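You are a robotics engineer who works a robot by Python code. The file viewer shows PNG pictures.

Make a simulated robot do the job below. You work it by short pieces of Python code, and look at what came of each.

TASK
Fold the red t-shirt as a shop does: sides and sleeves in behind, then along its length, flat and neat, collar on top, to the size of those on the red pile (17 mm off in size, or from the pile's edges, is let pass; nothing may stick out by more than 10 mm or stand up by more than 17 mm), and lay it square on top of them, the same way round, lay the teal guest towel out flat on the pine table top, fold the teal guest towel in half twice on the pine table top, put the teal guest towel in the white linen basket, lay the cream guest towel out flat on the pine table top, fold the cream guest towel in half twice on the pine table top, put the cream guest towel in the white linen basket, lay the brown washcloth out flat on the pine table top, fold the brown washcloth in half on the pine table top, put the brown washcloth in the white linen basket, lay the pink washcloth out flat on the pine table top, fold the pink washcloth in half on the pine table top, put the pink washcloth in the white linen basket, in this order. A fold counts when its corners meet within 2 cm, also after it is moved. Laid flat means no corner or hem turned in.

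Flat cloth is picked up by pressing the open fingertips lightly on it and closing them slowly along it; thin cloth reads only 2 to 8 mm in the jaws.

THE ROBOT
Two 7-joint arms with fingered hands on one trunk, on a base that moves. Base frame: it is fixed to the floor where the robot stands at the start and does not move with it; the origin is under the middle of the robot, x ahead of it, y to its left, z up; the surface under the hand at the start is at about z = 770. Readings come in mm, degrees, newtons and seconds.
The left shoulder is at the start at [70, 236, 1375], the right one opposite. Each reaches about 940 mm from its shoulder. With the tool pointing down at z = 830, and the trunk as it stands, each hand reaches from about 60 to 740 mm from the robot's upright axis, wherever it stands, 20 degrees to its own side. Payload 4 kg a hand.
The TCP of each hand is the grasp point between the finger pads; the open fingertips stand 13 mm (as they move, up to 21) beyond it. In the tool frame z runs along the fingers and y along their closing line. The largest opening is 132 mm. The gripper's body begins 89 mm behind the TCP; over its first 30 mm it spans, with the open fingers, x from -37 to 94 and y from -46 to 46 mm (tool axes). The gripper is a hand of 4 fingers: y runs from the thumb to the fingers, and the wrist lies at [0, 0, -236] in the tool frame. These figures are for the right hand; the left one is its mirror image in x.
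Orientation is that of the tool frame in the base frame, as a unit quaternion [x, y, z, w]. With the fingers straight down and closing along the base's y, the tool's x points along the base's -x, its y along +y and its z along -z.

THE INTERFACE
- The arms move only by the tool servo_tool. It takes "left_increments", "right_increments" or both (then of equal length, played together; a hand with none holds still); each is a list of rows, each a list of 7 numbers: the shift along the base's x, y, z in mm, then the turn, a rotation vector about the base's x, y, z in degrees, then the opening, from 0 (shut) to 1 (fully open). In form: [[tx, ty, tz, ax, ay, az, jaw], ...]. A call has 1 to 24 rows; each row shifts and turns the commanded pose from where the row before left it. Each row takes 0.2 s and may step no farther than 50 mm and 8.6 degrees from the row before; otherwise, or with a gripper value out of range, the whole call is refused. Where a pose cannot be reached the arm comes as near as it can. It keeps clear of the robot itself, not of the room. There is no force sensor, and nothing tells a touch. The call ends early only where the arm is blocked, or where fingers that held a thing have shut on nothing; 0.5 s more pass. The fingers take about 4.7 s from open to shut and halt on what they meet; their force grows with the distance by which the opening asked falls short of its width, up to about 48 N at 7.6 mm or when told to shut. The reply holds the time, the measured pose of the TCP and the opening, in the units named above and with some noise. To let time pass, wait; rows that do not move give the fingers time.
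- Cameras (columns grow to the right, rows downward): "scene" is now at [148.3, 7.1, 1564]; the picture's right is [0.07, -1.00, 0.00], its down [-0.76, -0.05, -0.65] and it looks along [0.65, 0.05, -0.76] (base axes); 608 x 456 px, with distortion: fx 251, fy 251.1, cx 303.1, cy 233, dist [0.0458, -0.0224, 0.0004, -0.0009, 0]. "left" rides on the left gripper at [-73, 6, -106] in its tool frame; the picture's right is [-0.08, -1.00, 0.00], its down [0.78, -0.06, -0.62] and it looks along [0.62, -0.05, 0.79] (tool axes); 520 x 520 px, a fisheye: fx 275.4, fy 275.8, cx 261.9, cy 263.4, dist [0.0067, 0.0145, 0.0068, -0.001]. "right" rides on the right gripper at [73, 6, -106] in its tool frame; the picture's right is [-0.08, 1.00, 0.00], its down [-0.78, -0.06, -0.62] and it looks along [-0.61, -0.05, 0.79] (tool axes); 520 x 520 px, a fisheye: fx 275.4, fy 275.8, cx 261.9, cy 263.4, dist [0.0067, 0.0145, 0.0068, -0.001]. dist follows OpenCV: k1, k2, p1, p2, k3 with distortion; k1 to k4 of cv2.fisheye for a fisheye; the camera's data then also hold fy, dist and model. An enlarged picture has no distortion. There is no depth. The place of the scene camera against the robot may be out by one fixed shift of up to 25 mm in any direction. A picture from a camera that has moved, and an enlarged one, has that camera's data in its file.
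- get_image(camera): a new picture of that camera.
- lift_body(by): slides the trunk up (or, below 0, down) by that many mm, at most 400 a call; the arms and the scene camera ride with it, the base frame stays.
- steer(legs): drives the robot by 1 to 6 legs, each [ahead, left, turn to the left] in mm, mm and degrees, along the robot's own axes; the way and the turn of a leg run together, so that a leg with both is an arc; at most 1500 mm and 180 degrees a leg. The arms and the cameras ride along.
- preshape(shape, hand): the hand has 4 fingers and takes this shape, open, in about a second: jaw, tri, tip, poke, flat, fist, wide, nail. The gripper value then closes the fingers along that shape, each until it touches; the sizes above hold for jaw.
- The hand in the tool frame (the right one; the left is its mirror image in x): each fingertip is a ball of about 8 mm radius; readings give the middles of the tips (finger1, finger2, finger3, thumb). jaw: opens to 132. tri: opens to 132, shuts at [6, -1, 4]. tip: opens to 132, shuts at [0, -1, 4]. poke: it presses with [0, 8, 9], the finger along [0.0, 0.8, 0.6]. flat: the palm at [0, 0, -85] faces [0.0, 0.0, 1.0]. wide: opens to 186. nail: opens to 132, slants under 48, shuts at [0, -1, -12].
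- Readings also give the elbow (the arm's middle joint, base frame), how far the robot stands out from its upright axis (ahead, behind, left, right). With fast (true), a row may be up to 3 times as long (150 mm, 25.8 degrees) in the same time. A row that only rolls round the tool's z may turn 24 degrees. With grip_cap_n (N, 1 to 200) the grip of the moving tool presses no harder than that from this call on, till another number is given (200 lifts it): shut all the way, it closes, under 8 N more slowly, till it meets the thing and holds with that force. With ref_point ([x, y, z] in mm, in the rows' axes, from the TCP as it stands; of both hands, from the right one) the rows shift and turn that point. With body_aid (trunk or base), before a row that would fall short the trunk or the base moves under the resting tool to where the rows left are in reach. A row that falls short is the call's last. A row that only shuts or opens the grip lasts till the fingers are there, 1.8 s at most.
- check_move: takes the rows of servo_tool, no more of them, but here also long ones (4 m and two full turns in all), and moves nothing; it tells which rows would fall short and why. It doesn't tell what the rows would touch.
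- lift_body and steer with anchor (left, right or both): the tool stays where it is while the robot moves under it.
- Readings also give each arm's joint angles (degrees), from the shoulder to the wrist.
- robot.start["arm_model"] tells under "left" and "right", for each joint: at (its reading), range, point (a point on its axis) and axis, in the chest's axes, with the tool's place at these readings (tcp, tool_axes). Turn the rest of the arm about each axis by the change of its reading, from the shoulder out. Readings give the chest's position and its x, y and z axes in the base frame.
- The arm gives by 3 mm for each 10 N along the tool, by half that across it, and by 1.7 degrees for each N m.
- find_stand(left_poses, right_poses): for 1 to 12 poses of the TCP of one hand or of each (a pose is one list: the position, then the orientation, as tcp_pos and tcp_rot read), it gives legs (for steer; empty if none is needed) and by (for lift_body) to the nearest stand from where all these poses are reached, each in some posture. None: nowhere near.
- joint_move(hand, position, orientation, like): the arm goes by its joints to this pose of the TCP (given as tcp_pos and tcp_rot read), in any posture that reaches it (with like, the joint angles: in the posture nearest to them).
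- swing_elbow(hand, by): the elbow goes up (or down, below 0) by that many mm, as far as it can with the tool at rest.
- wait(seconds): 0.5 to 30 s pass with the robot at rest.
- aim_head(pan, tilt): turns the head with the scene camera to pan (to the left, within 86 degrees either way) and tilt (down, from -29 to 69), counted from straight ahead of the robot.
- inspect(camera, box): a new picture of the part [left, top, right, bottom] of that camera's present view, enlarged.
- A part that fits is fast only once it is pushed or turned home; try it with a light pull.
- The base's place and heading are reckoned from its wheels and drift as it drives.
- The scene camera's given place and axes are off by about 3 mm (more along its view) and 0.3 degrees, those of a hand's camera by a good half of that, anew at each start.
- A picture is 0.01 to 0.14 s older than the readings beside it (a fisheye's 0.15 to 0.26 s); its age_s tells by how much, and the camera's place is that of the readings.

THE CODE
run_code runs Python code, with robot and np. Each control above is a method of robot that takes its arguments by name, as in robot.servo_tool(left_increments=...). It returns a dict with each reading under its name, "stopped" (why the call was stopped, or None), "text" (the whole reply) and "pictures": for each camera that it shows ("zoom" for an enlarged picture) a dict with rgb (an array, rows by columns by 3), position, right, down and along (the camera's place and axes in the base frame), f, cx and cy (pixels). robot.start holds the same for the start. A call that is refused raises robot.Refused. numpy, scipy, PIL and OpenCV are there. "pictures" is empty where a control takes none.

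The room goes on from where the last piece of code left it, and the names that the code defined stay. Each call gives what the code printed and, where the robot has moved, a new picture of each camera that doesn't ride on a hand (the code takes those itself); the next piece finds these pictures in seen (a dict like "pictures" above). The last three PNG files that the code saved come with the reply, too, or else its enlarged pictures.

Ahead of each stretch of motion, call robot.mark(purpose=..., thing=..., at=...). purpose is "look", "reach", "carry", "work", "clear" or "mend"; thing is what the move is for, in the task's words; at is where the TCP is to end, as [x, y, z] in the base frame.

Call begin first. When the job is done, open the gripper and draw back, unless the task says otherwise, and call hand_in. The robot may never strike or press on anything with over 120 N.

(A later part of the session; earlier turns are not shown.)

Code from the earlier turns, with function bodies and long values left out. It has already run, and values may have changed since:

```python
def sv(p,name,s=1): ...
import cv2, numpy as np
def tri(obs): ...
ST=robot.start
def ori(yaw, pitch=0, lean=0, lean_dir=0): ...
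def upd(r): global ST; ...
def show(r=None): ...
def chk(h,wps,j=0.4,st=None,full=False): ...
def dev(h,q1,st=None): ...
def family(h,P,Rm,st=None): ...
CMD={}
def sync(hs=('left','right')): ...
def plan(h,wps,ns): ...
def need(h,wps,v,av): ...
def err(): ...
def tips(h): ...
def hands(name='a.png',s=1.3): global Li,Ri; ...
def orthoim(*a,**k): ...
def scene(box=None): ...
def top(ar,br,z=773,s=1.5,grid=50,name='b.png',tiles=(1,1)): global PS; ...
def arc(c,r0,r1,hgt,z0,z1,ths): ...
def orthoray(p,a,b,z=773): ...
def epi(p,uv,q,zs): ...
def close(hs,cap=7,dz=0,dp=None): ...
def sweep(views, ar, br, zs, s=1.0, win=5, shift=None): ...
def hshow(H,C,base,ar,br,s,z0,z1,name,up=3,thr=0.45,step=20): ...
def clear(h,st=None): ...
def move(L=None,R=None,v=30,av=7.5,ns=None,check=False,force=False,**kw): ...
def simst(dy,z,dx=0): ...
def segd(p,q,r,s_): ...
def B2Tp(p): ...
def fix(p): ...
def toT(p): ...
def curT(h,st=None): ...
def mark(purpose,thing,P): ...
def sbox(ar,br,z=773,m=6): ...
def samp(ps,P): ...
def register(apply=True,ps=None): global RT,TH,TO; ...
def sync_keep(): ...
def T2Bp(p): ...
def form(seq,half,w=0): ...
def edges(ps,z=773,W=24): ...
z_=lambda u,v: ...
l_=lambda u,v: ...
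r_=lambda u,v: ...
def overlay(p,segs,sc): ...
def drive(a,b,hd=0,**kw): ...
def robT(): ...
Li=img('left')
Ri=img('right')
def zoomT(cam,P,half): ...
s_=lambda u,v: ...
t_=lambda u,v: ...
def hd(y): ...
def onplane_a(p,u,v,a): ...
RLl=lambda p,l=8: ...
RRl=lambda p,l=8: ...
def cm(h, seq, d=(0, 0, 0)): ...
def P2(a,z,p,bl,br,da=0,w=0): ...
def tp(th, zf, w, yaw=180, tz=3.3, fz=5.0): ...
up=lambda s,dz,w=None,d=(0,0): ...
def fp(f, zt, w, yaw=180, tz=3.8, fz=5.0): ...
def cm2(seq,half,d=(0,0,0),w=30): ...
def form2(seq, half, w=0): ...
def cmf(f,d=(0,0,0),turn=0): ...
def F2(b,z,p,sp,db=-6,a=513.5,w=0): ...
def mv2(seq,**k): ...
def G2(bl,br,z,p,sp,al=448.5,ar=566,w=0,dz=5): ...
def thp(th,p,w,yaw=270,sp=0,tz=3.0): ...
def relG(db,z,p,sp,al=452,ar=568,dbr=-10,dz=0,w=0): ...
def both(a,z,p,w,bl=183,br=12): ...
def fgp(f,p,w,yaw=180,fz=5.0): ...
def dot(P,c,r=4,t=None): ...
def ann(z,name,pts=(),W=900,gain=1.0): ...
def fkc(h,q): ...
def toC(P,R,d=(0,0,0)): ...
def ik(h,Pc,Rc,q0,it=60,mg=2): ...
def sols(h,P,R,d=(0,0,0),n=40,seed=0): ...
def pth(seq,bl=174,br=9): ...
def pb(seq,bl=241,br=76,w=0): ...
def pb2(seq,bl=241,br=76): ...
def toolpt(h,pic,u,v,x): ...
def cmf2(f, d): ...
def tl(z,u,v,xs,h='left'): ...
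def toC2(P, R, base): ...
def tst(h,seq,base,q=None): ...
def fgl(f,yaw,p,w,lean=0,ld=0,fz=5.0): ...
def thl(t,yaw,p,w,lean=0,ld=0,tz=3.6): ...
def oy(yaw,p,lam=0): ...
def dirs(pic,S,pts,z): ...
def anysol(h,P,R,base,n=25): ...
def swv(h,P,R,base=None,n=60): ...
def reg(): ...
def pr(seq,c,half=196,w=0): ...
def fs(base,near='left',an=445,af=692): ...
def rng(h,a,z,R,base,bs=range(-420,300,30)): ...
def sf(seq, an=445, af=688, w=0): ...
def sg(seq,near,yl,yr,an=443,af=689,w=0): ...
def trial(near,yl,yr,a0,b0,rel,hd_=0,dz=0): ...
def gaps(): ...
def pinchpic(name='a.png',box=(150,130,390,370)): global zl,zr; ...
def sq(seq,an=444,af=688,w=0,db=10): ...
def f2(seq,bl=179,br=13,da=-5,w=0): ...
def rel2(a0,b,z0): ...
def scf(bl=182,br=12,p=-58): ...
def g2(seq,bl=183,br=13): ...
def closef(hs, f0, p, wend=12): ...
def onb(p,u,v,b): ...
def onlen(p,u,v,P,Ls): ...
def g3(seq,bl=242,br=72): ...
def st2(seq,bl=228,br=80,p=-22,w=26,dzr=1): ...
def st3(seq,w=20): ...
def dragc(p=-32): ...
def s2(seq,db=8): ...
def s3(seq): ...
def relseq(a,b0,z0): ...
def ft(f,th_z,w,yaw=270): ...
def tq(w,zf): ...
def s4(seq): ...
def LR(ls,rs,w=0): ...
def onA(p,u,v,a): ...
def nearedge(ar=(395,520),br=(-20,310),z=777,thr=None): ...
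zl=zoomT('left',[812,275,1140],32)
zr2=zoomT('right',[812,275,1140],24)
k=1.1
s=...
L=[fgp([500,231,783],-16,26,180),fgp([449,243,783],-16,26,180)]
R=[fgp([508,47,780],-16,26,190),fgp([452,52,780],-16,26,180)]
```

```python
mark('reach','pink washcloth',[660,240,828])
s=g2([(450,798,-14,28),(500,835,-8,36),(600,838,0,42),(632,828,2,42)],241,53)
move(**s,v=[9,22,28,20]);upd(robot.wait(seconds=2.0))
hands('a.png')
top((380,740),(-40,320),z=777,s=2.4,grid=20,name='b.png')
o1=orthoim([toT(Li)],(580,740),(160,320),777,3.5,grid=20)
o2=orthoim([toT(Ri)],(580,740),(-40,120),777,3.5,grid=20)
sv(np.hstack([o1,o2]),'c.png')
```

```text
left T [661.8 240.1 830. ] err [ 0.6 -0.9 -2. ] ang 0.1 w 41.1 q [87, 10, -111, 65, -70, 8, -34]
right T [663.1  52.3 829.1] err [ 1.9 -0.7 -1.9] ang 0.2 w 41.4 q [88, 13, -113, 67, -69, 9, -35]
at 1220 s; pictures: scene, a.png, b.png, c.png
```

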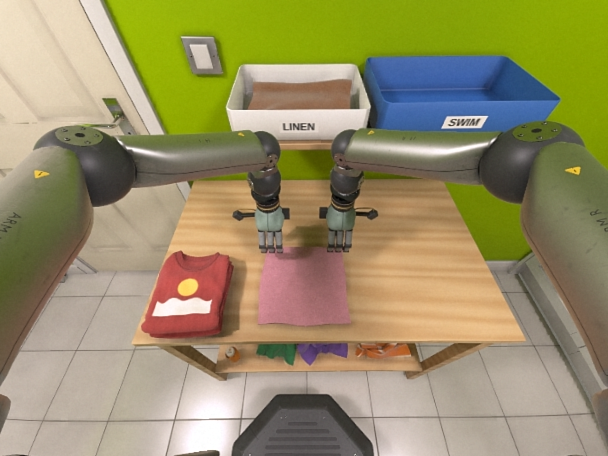

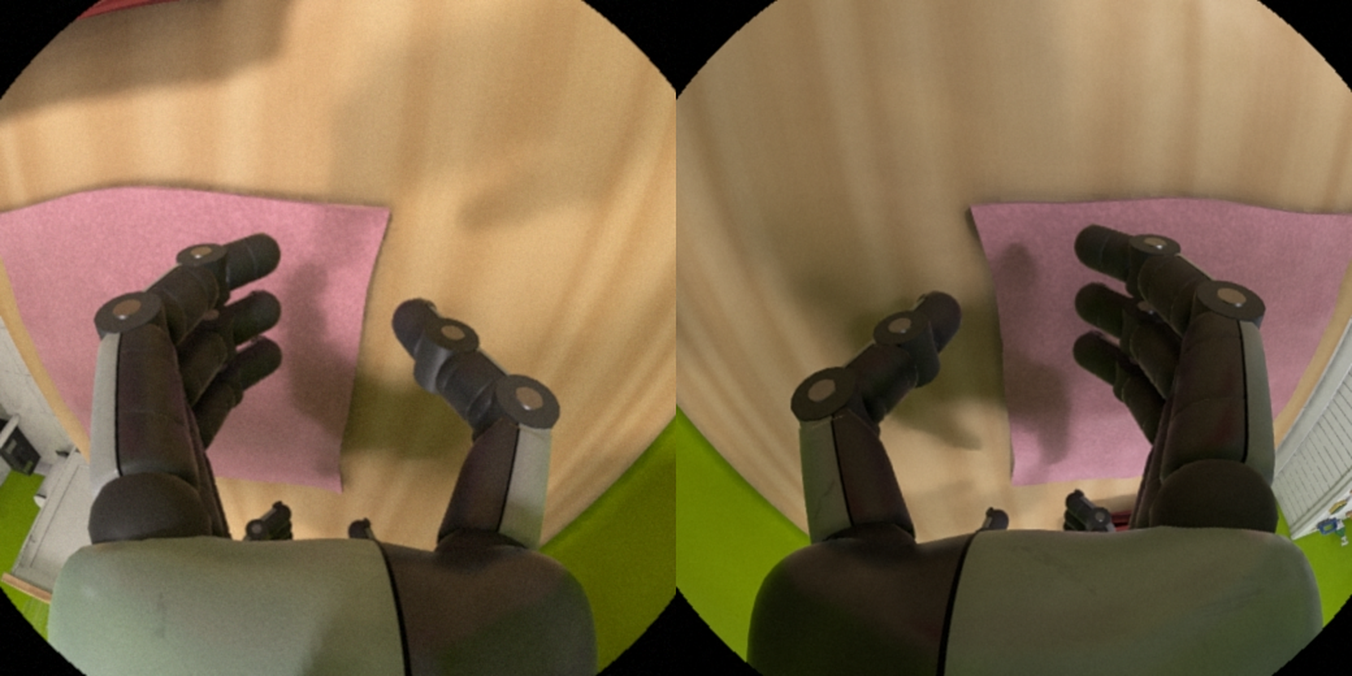

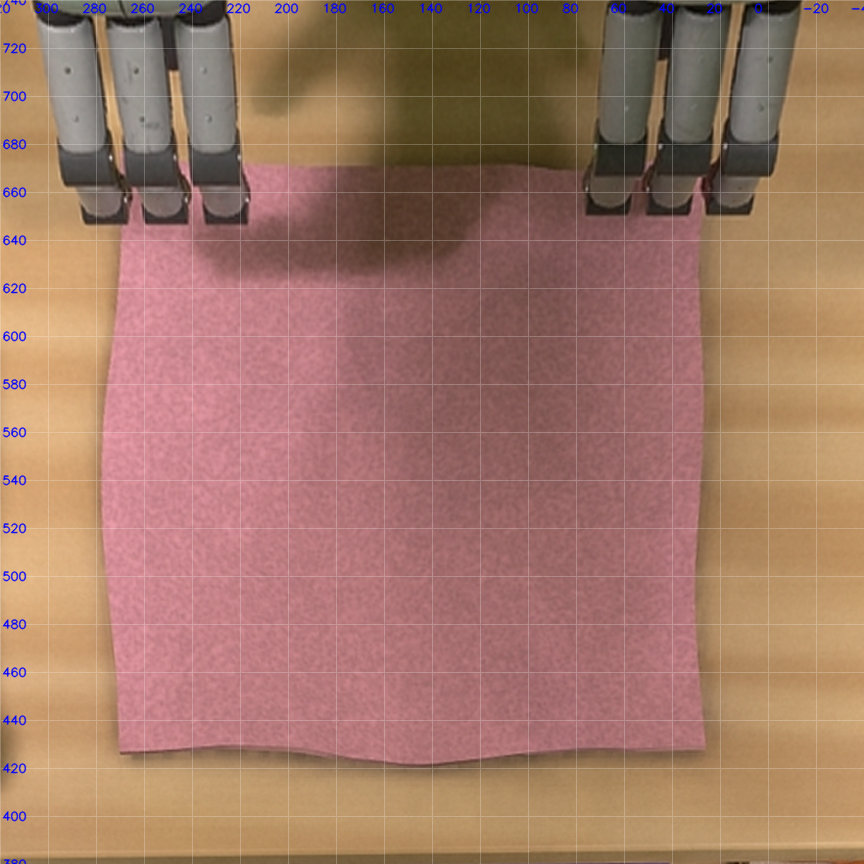

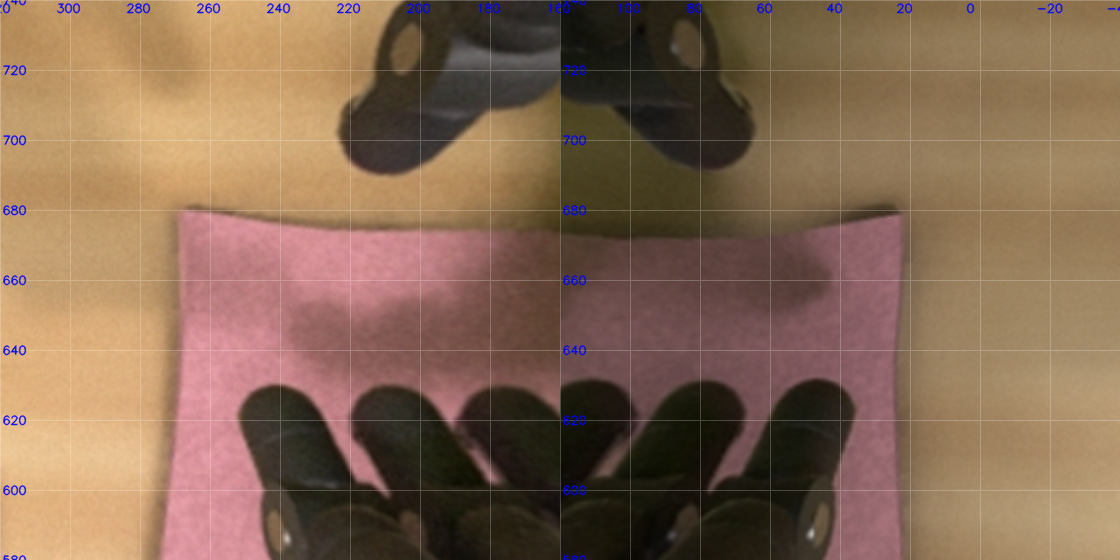

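```python
gl=tp([685.5,241,780.5],782.5,42);gr=tp([683.5,50,778.5],780,42)
mark('reach','pink washcloth',gl[0])
r=move(L=[up(gl,12),gl],R=[up(gr,12),gr],v=[14,6])
close(['left','right'],dz=-0.5,dp=dict(left=(-11,0,0),right=(-11,0,0)))
print(gaps())
mark('work','pink washcloth',[488,243,802])
pl,prr=CMD['left'],CMD['right']
move(L=[(pl[0]+[0,0,5],pl[1],0)],R=[(prr[0]+[0,0,5],prr[1],0)],v=5);upd(robot.wait(seconds=0.6));print(gaps())
hands('a.png');pinchpic('b.png')
top((380,520),(-20,310),z=777,s=3,grid=20,name='c.png')
```

```text
left T [656.9 239.7 787.9] err [ 1.1 -1.3  2.2] ang 0.3 w 41.8 q [83, 8, -113, 59, -67, 9, -37]
right T [655.   49.9 784. ] err [ 1.3 -0.1  0.6] ang 0.3 w 41.4 q [84, 12, -115, 62, -66, 9, -37]
left T [644.9 239.8 786.3] err [ 0.1 -1.2  1.1] ang 0.4 w 20.4 q [83, 9, -113, 62, -68, 8, -36]
right T [643.5  49.4 783.4] err [ 0.8 -0.6  0.5] ang 0.4 w 17.8 q [84, 13, -114, 66, -66, 7, -35]
left w 14.4 [[-23.5, 14.0, 4.4], [0.2, 13.7, 3.2], [23.1, 12.8, 4.0], [-0.3, -11.9, 0.2]]
right w 11.5 [[23.5, 10.7, 3.9], [-0.2, 13.8, 3.9], [-23.0, 10.2, 4.1], [0.2, -10.9, 1.8]]
[np.float64(9.6), np.float64(8.7)]
left T [645.9 240.  788.2] err [ 1.1 -1.  -2. ] ang 0.3 w 12.9 q [83, 9, -112, 62, -68, 8, -35]
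right T [644.4  49.2 786.1] err [ 1.7 -0.8 -1.8] ang 0.3 w 10.4 q [85, 13, -116, 67, -65, 8, -34]
[np.float64(8.4), np.float64(7.3)]
at 1228 s; pictures: scene, a.png, b.png, c.png
```

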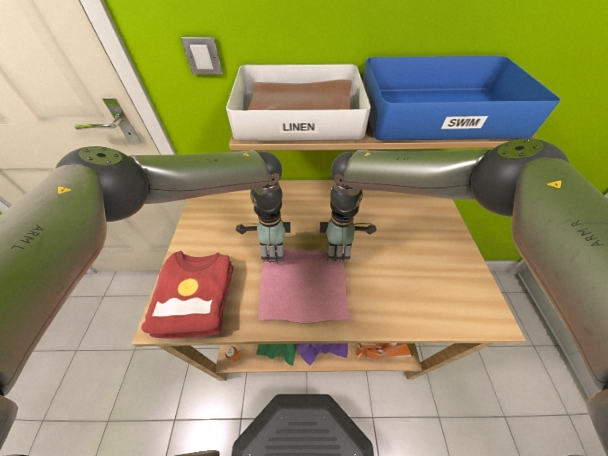

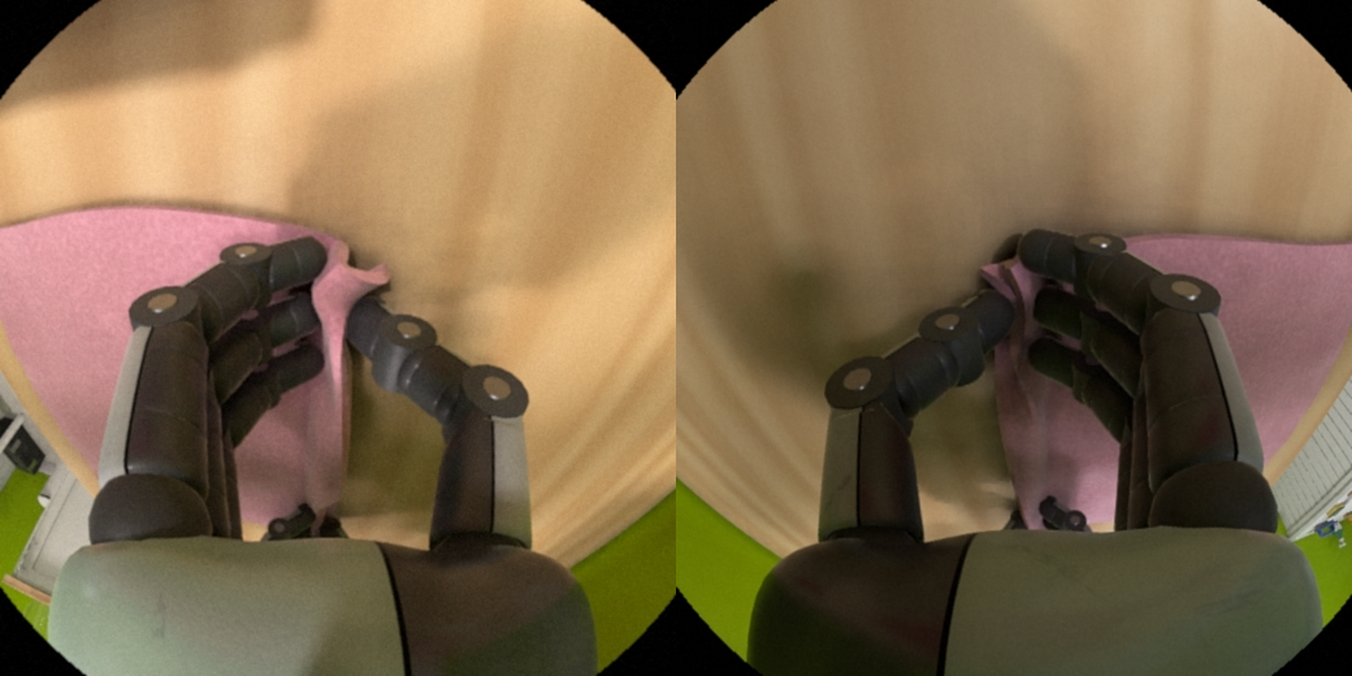

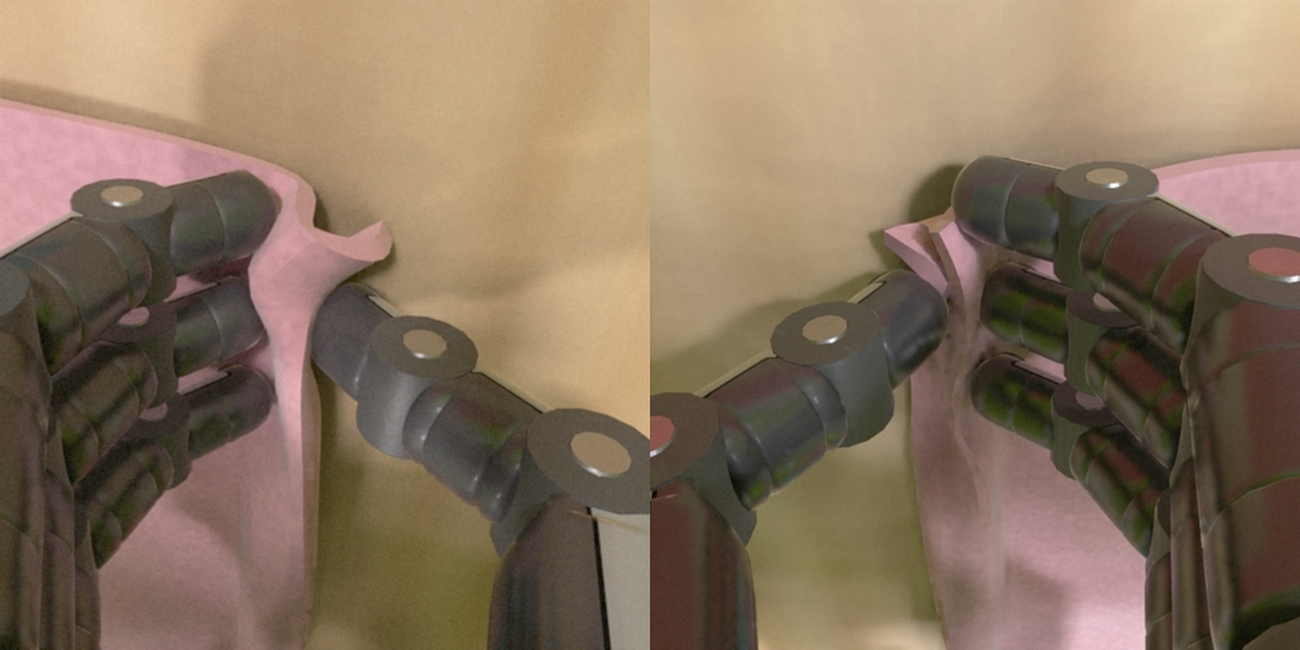

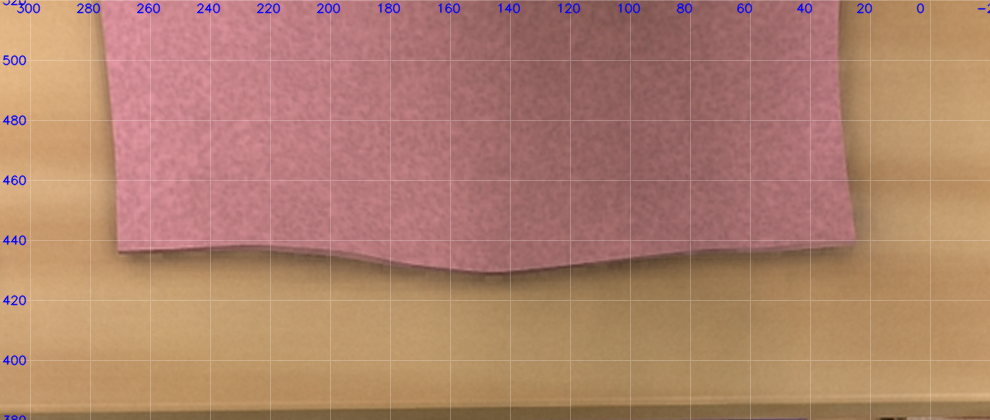

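```python
s=LR([(641,241,806,2),(620,242,832,0),(590,242,849,-4),(555,243,848,-8),(529,243,834,-12),(511,243,818,-14)],
     [(640,50,805,2),(620,50,831,0),(593,49,848,-4),(560,49,848,-8),(534,49,834,-12),(516,49,818,-14)])
move(**s,v=[8,12,14,14,12,10]);upd(robot.wait(seconds=0.5))
print(gaps());hands('a.png')
a1=orthoim([toT(Li)],(400,620),(160,310),779,3.5,grid=20)
a2=orthoim([toT(Ri)],(400,620),(-10,140),779,3.5,grid=20)
sv(np.hstack([a1,a2]),'c.png',1.0)
print(toT(Li)['position'],toT(Ri)['position'])
```

```text
left T [511.2 241.6 816.8] err [ 0.2 -1.4 -1.2] ang 0.3 w 7.0 q [86, 23, -114, 114, -68, -28, -1]
right T [517.1  48.3 816.9] err [ 1.1 -0.7 -1.1] ang 0.2 w 4.1 q [86, 27, -115, 115, -66, -28, -4]
[np.float64(7.3), np.float64(5.3)]
[481.  314.8 918.9] [485.8 -25.7 918.5]
at 1232 s; pictures: scene, a.png, c.png
```

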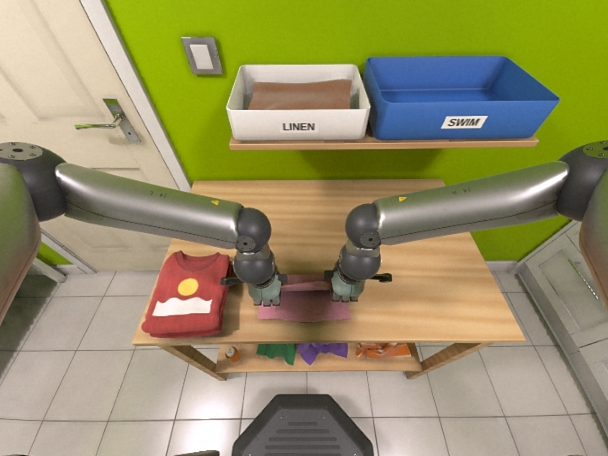

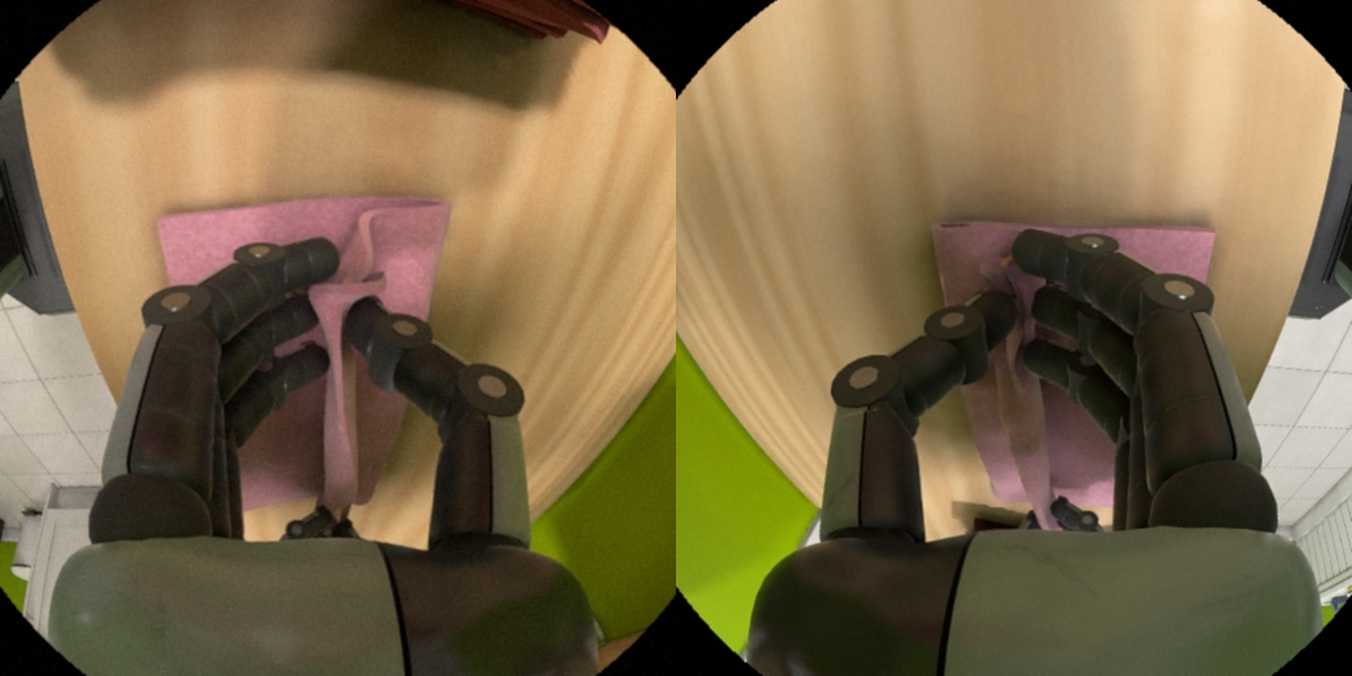

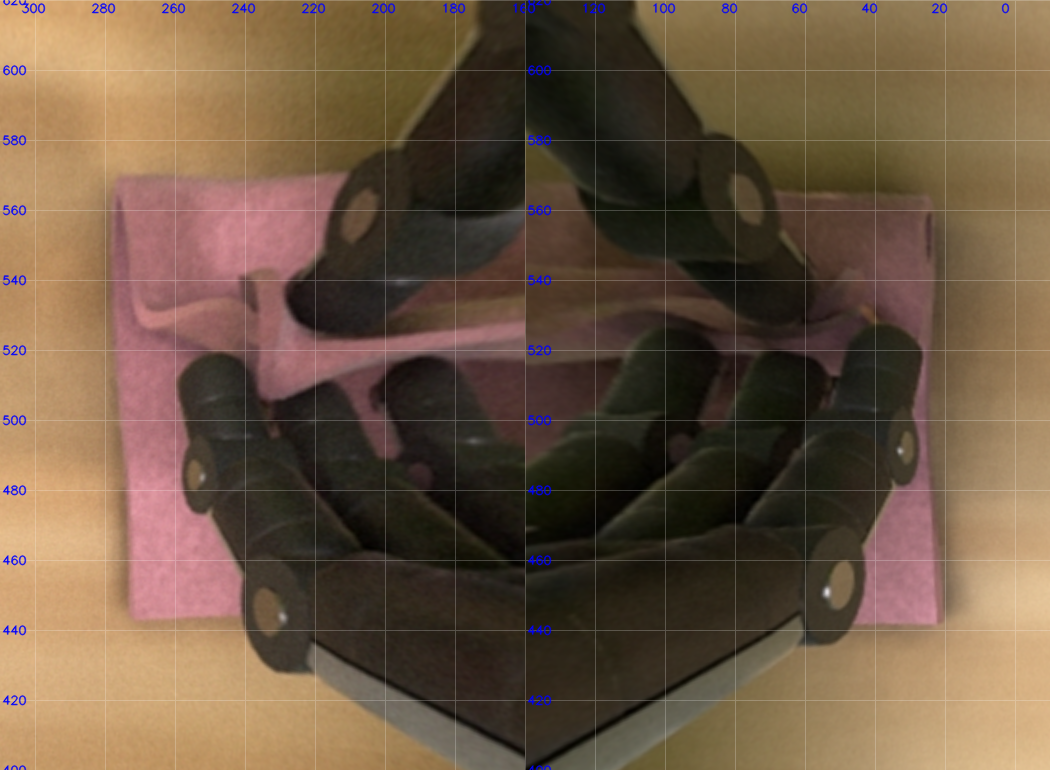

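```python
s=LR([(505,244,808,-15),(501,244,801,-15)],[(511,49,808,-15),(508,49,800,-15)])
move(**s,v=6)
mark('clear','pink washcloth',[480,244,828])
L=[thl([511,244,799],180,-8,20),thl([506,244,800],180,0,38),thl([505,244,808],180,2,48),thl([508,244,826],180,2,50)]
R=[thl([517,49,798],180,-8,20),thl([511,49,799],180,0,38),thl([509,49,807],180,2,48),thl([510,49,825],180,2,50)]
move(L=L,R=R,v=[7,7,8,12]);upd(robot.wait(seconds=0.8))
hands('a.png')
a1=orthoim([toT(Li)],(400,620),(160,310),780,3.5,grid=20)
a2=orthoim([toT(Ri)],(400,620),(-10,140),780,3.5,grid=20)
sv(np.hstack([a1,a2]),'c.png',1.0)
print(toT(Li)['position'],toT(Ri)['position'])
```

```text
left T [501.  242.7 799.5] err [-0.  -1.3 -1.5] ang 0.3 w 7.0 q [83, 23, -115, 114, -67, -32, -1]
right T [508.2  48.2 798.8] err [ 0.2 -0.8 -1.2] ang 0.2 w 4.1 q [84, 27, -116, 115, -64, -32, -5]
left T [474.8 244.  829.1] err [ 0.7  0.  -1.7] ang 0.2 w 48.8 q [86, 24, -109, 111, -72, -9, -5]
right T [477.   47.6 827.9] err [ 0.9 -1.4 -1.9] ang 0.4 w 49.6 q [87, 27, -112, 112, -70, -8, -6]
[472.7 316.7 935.5] [474.9 -26.  934.7]
at 1237 s; pictures: scene, a.png, c.png
```

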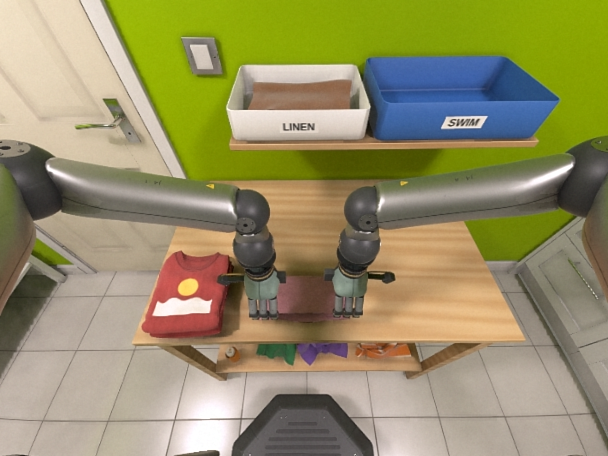

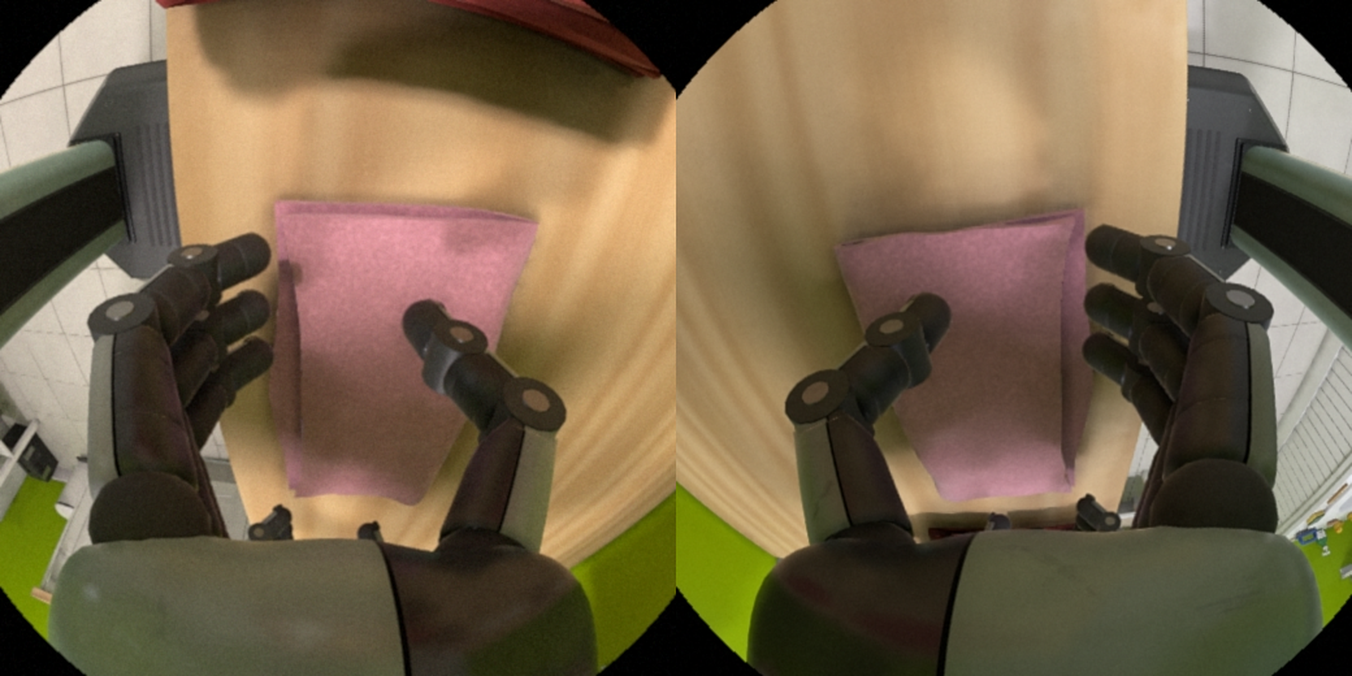

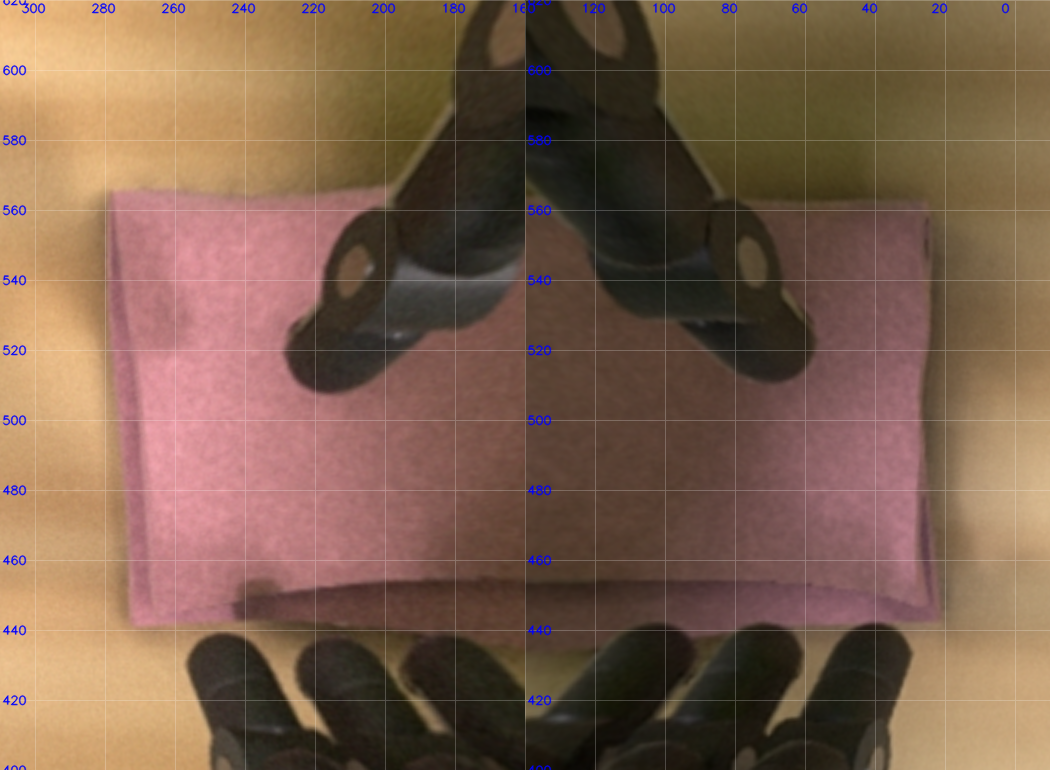

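```python
mark('carry','pink washcloth',[405,236,792])
L=[thl([517,238,802],180,9,40),thl([519,238,785.5],180,9,38),thl([431,238,785.5],180,9,38)]
R=[thl([518,56,800],180,9,40),thl([519,56,782.8],180,9,38),thl([431,56,782.8],180,9,38)]
move(L=L,R=R,v=[14,6,9]);upd(robot.wait(seconds=0.5));print(tips('left')[3],tips('right')[3])
mark('reach','pink washcloth',[352,240,790])
L=[thl([431,238,797],180,7,40),thl([420,240,828],180,-8,44)]
R=[thl([431,56,795],180,7,40),thl([420,54,828],180,-8,44)]
move(L=L,R=R,v=[6,15]);upd(robot.wait(seconds=0.5))
hands('a.png')
a1=orthoim([toT(Li)],(330,550),(160,310),778,3.5,grid=20)
a2=orthoim([toT(Ri)],(330,550),(-10,140),778,3.5,grid=20)
sv(np.hstack([a1,a2]),'c.png',1.0)
```

```text
left T [405.8 236.9 794.5] err [ 1.9 -1.1  1.1] ang 0.6 w 38.9 q [81, 23, -111, 114, -70, -9, -1]
right T [405.8  55.1 790.9] err [ 1.9 -0.9  0.2] ang 0.2 w 34.8 q [82, 26, -114, 115, -68, -9, -3]
[433.3 236.9 785.8] [431.2  55.5 784.1]
left T [389.8 239.9 825.4] err [ 1.  -0.1 -1.9] ang 0.2 w 43.3 q [87, 18, -117, 130, -72, -28, 20]
right T [389.8  52.3 825.8] err [ 1.  -1.7 -1.5] ang 0.2 w 42.9 q [86, 23, -118, 132, -72, -29, 17]
at 1244 s; pictures: scene, a.png, c.png
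```

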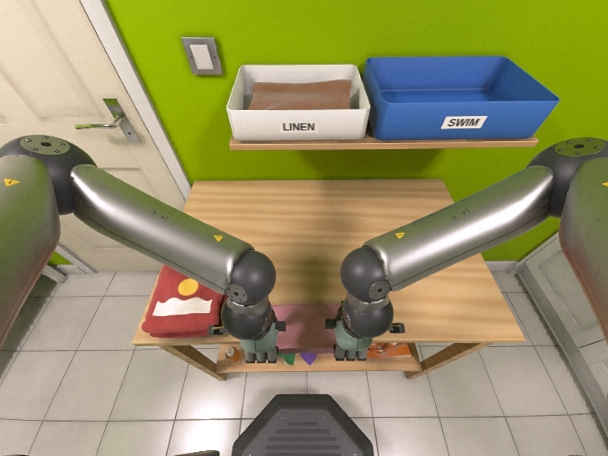

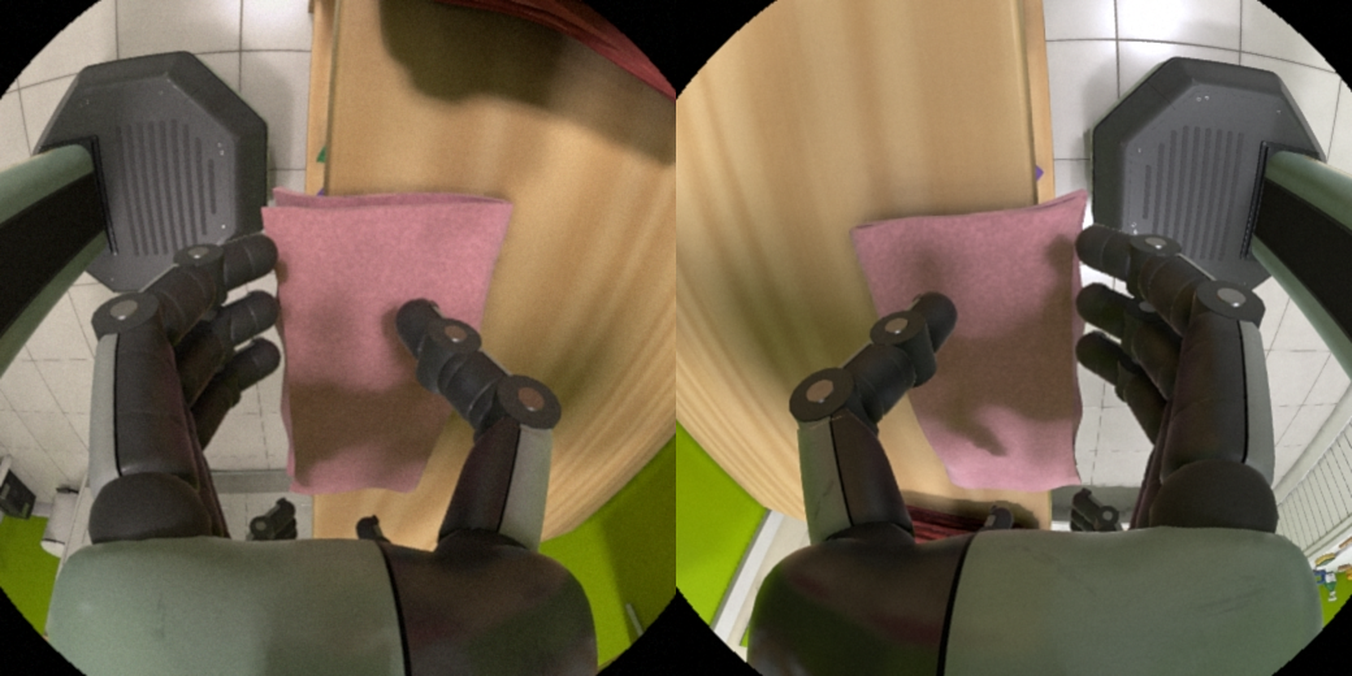

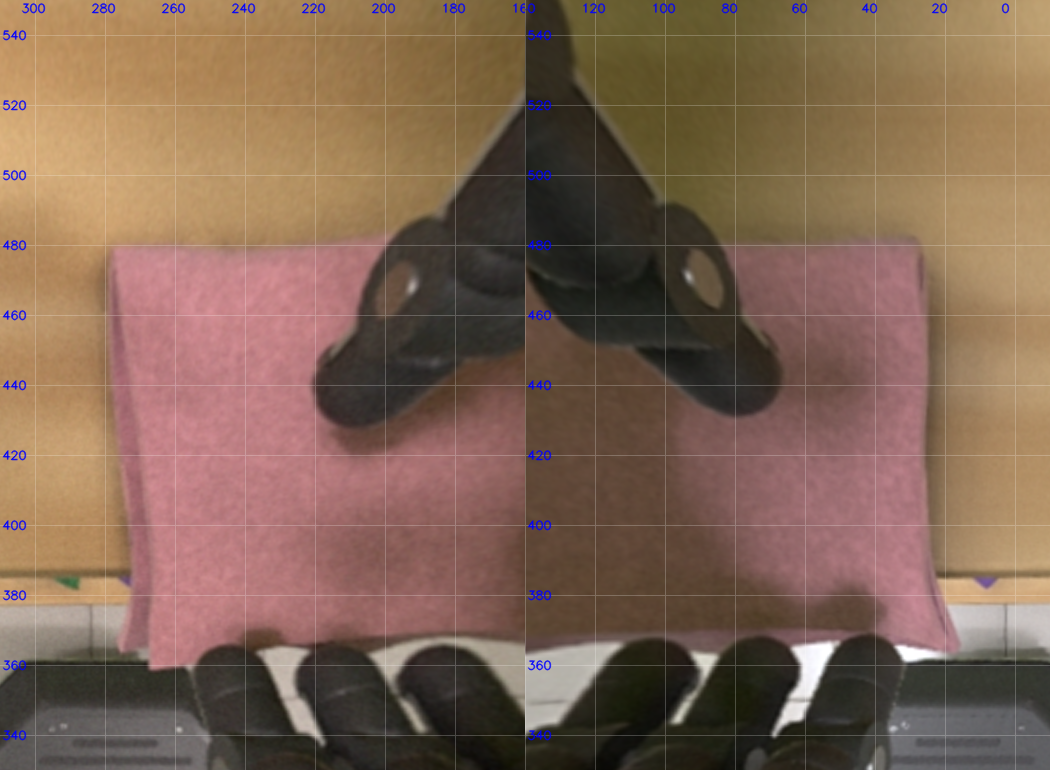

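```python
drive(-19,150,0)
upd(robot.lift_body(by=float(1378-ST['chest position'][2]),anchor='both'));sync_keep()
bl,br=240,54
s=g2([(312,798,-26,44,4),(324,762,-45,50,4),(336,739,-56,55,2),(347,733,-58,56)],bl,br)
print(cmf(s))
move(**s,v=16);upd(robot.wait(seconds=0.5));print(tips('left'),tips('right'))
hands('a.png')
zl=zoomT('left',[368,262,765],50);zr=zoomT('right',[368,28,765],50)
ann(zl,'b.png',[([a,268,z_],'blue','%d,%d'%(a,z_)) for a in(360,370,380) for z_ in(750,760,770)],W=700)
ann(zr,'c.png',[([a,24,z_],'blue','%d,%d'%(a,z_)) for a in(360,370,380) for z_ in(750,760,770)],W=700)
```

```text
leg [-77.8  -9.2   0. ] stopped None now [-13.2 145.3   0.2]
ok
left T [361.8 240.6 766.4] err [-0.1  0.6  0.2] ang 0.2 w 54.8 q [54, 3, -144, 93, -49, -97, 14]
right T [361.8  54.5 766.5] err [-0.   0.5  1.3] ang 0.3 w 54.8 q [53, 4, -143, 92, -52, -98, 15]
[[347.1 263.9 734.5]
 [347.6 239.9 734.2]
 [348.1 217.4 733.3]
 [384.7 241.4 795.7]] [[347.9  31.6 733.2]
 [346.2  55.2 733.4]
 [347.4  78.  733.7]
 [385.   54.8 795.8]]
at 1250 s; pictures: scene, a.png, b.png, c.png
```

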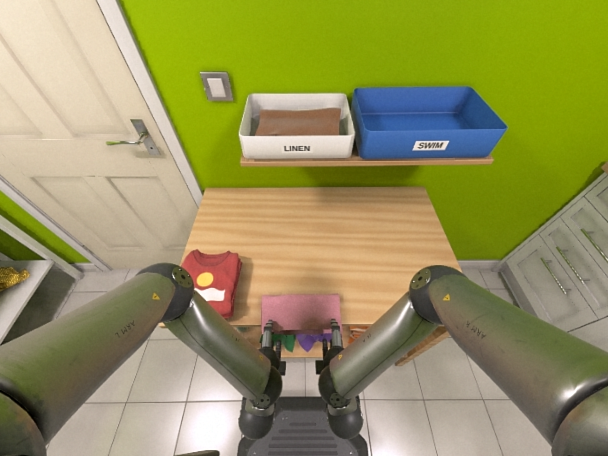

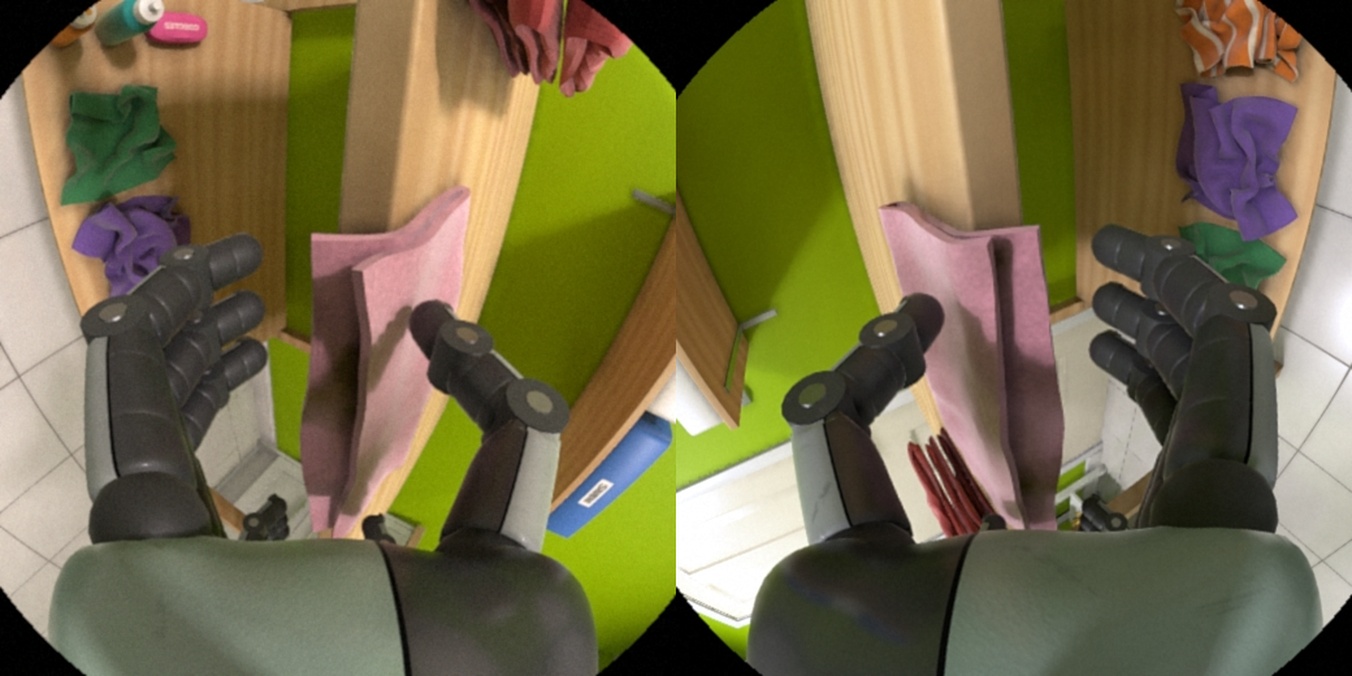

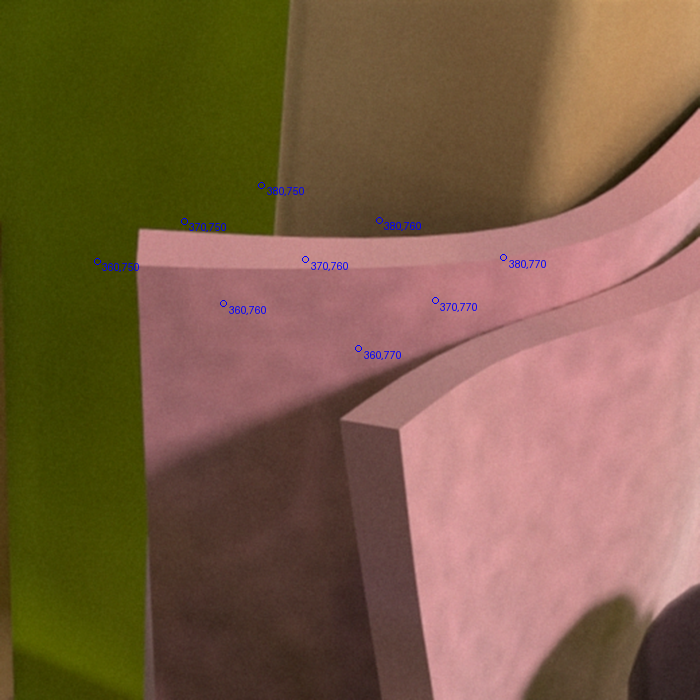

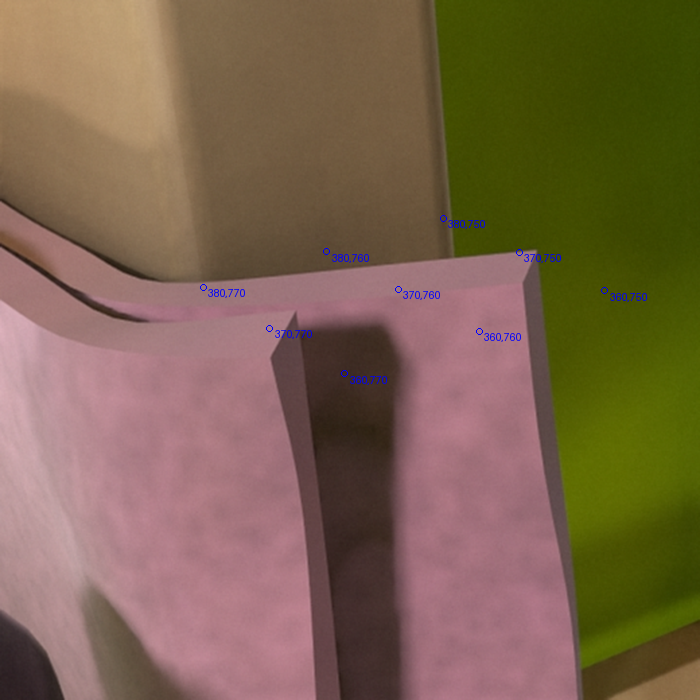

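```python
bl,br=240,54
s=g2([(377,733,-58,56),(378.5,750,-58,42),(378.5,765,-58,28),(378.5,771,-58,20)],bl,br)
mark('reach','pink washcloth',s['L'][-1][0])
move(**s,v=8)
closef(['left','right'],dict(left=[378.5,bl,772],right=[378.5,br,771]),-58,wend=7)
print(tips('left'),tips('right'))
hands('a.png');pinchpic('b.png')
```

```text
left T [383.3 240.2 789.2] err [-0.5  0.2  0.3] ang 0.3 w 21.5 q [58, 5, -142, 97, -51, -96, 12]
right T [384.1  54.3 788.9] err [0.3 0.3 1. ] ang 0.3 w 20.4 q [56, 6, -141, 96, -53, -97, 14]
left T [380.2 240.1 784.6] err [-0.2  0.1  0.2] ang 0.3 w 0.7 q [57, 5, -142, 96, -50, -96, 13]
right T [380.9  53.7 784.3] err [ 0.6 -0.3  0.9] ang 0.3 w 1.5 q [56, 6, -141, 96, -53, -97, 14]
[np.float64(4.9), np.float64(5.1)] None
[[383.9 262.5 779.7]
 [381.9 240.  773. ]
 [384.  217.1 780.3]
 [391.2 240.6 791.9]] [[383.4  31.6 781.9]
 [381.4  54.4 771.9]
 [384.   77.3 780. ]
 [390.3  53.5 791.2]]
at 1256 s; pictures: scene, a.png, b.png
```

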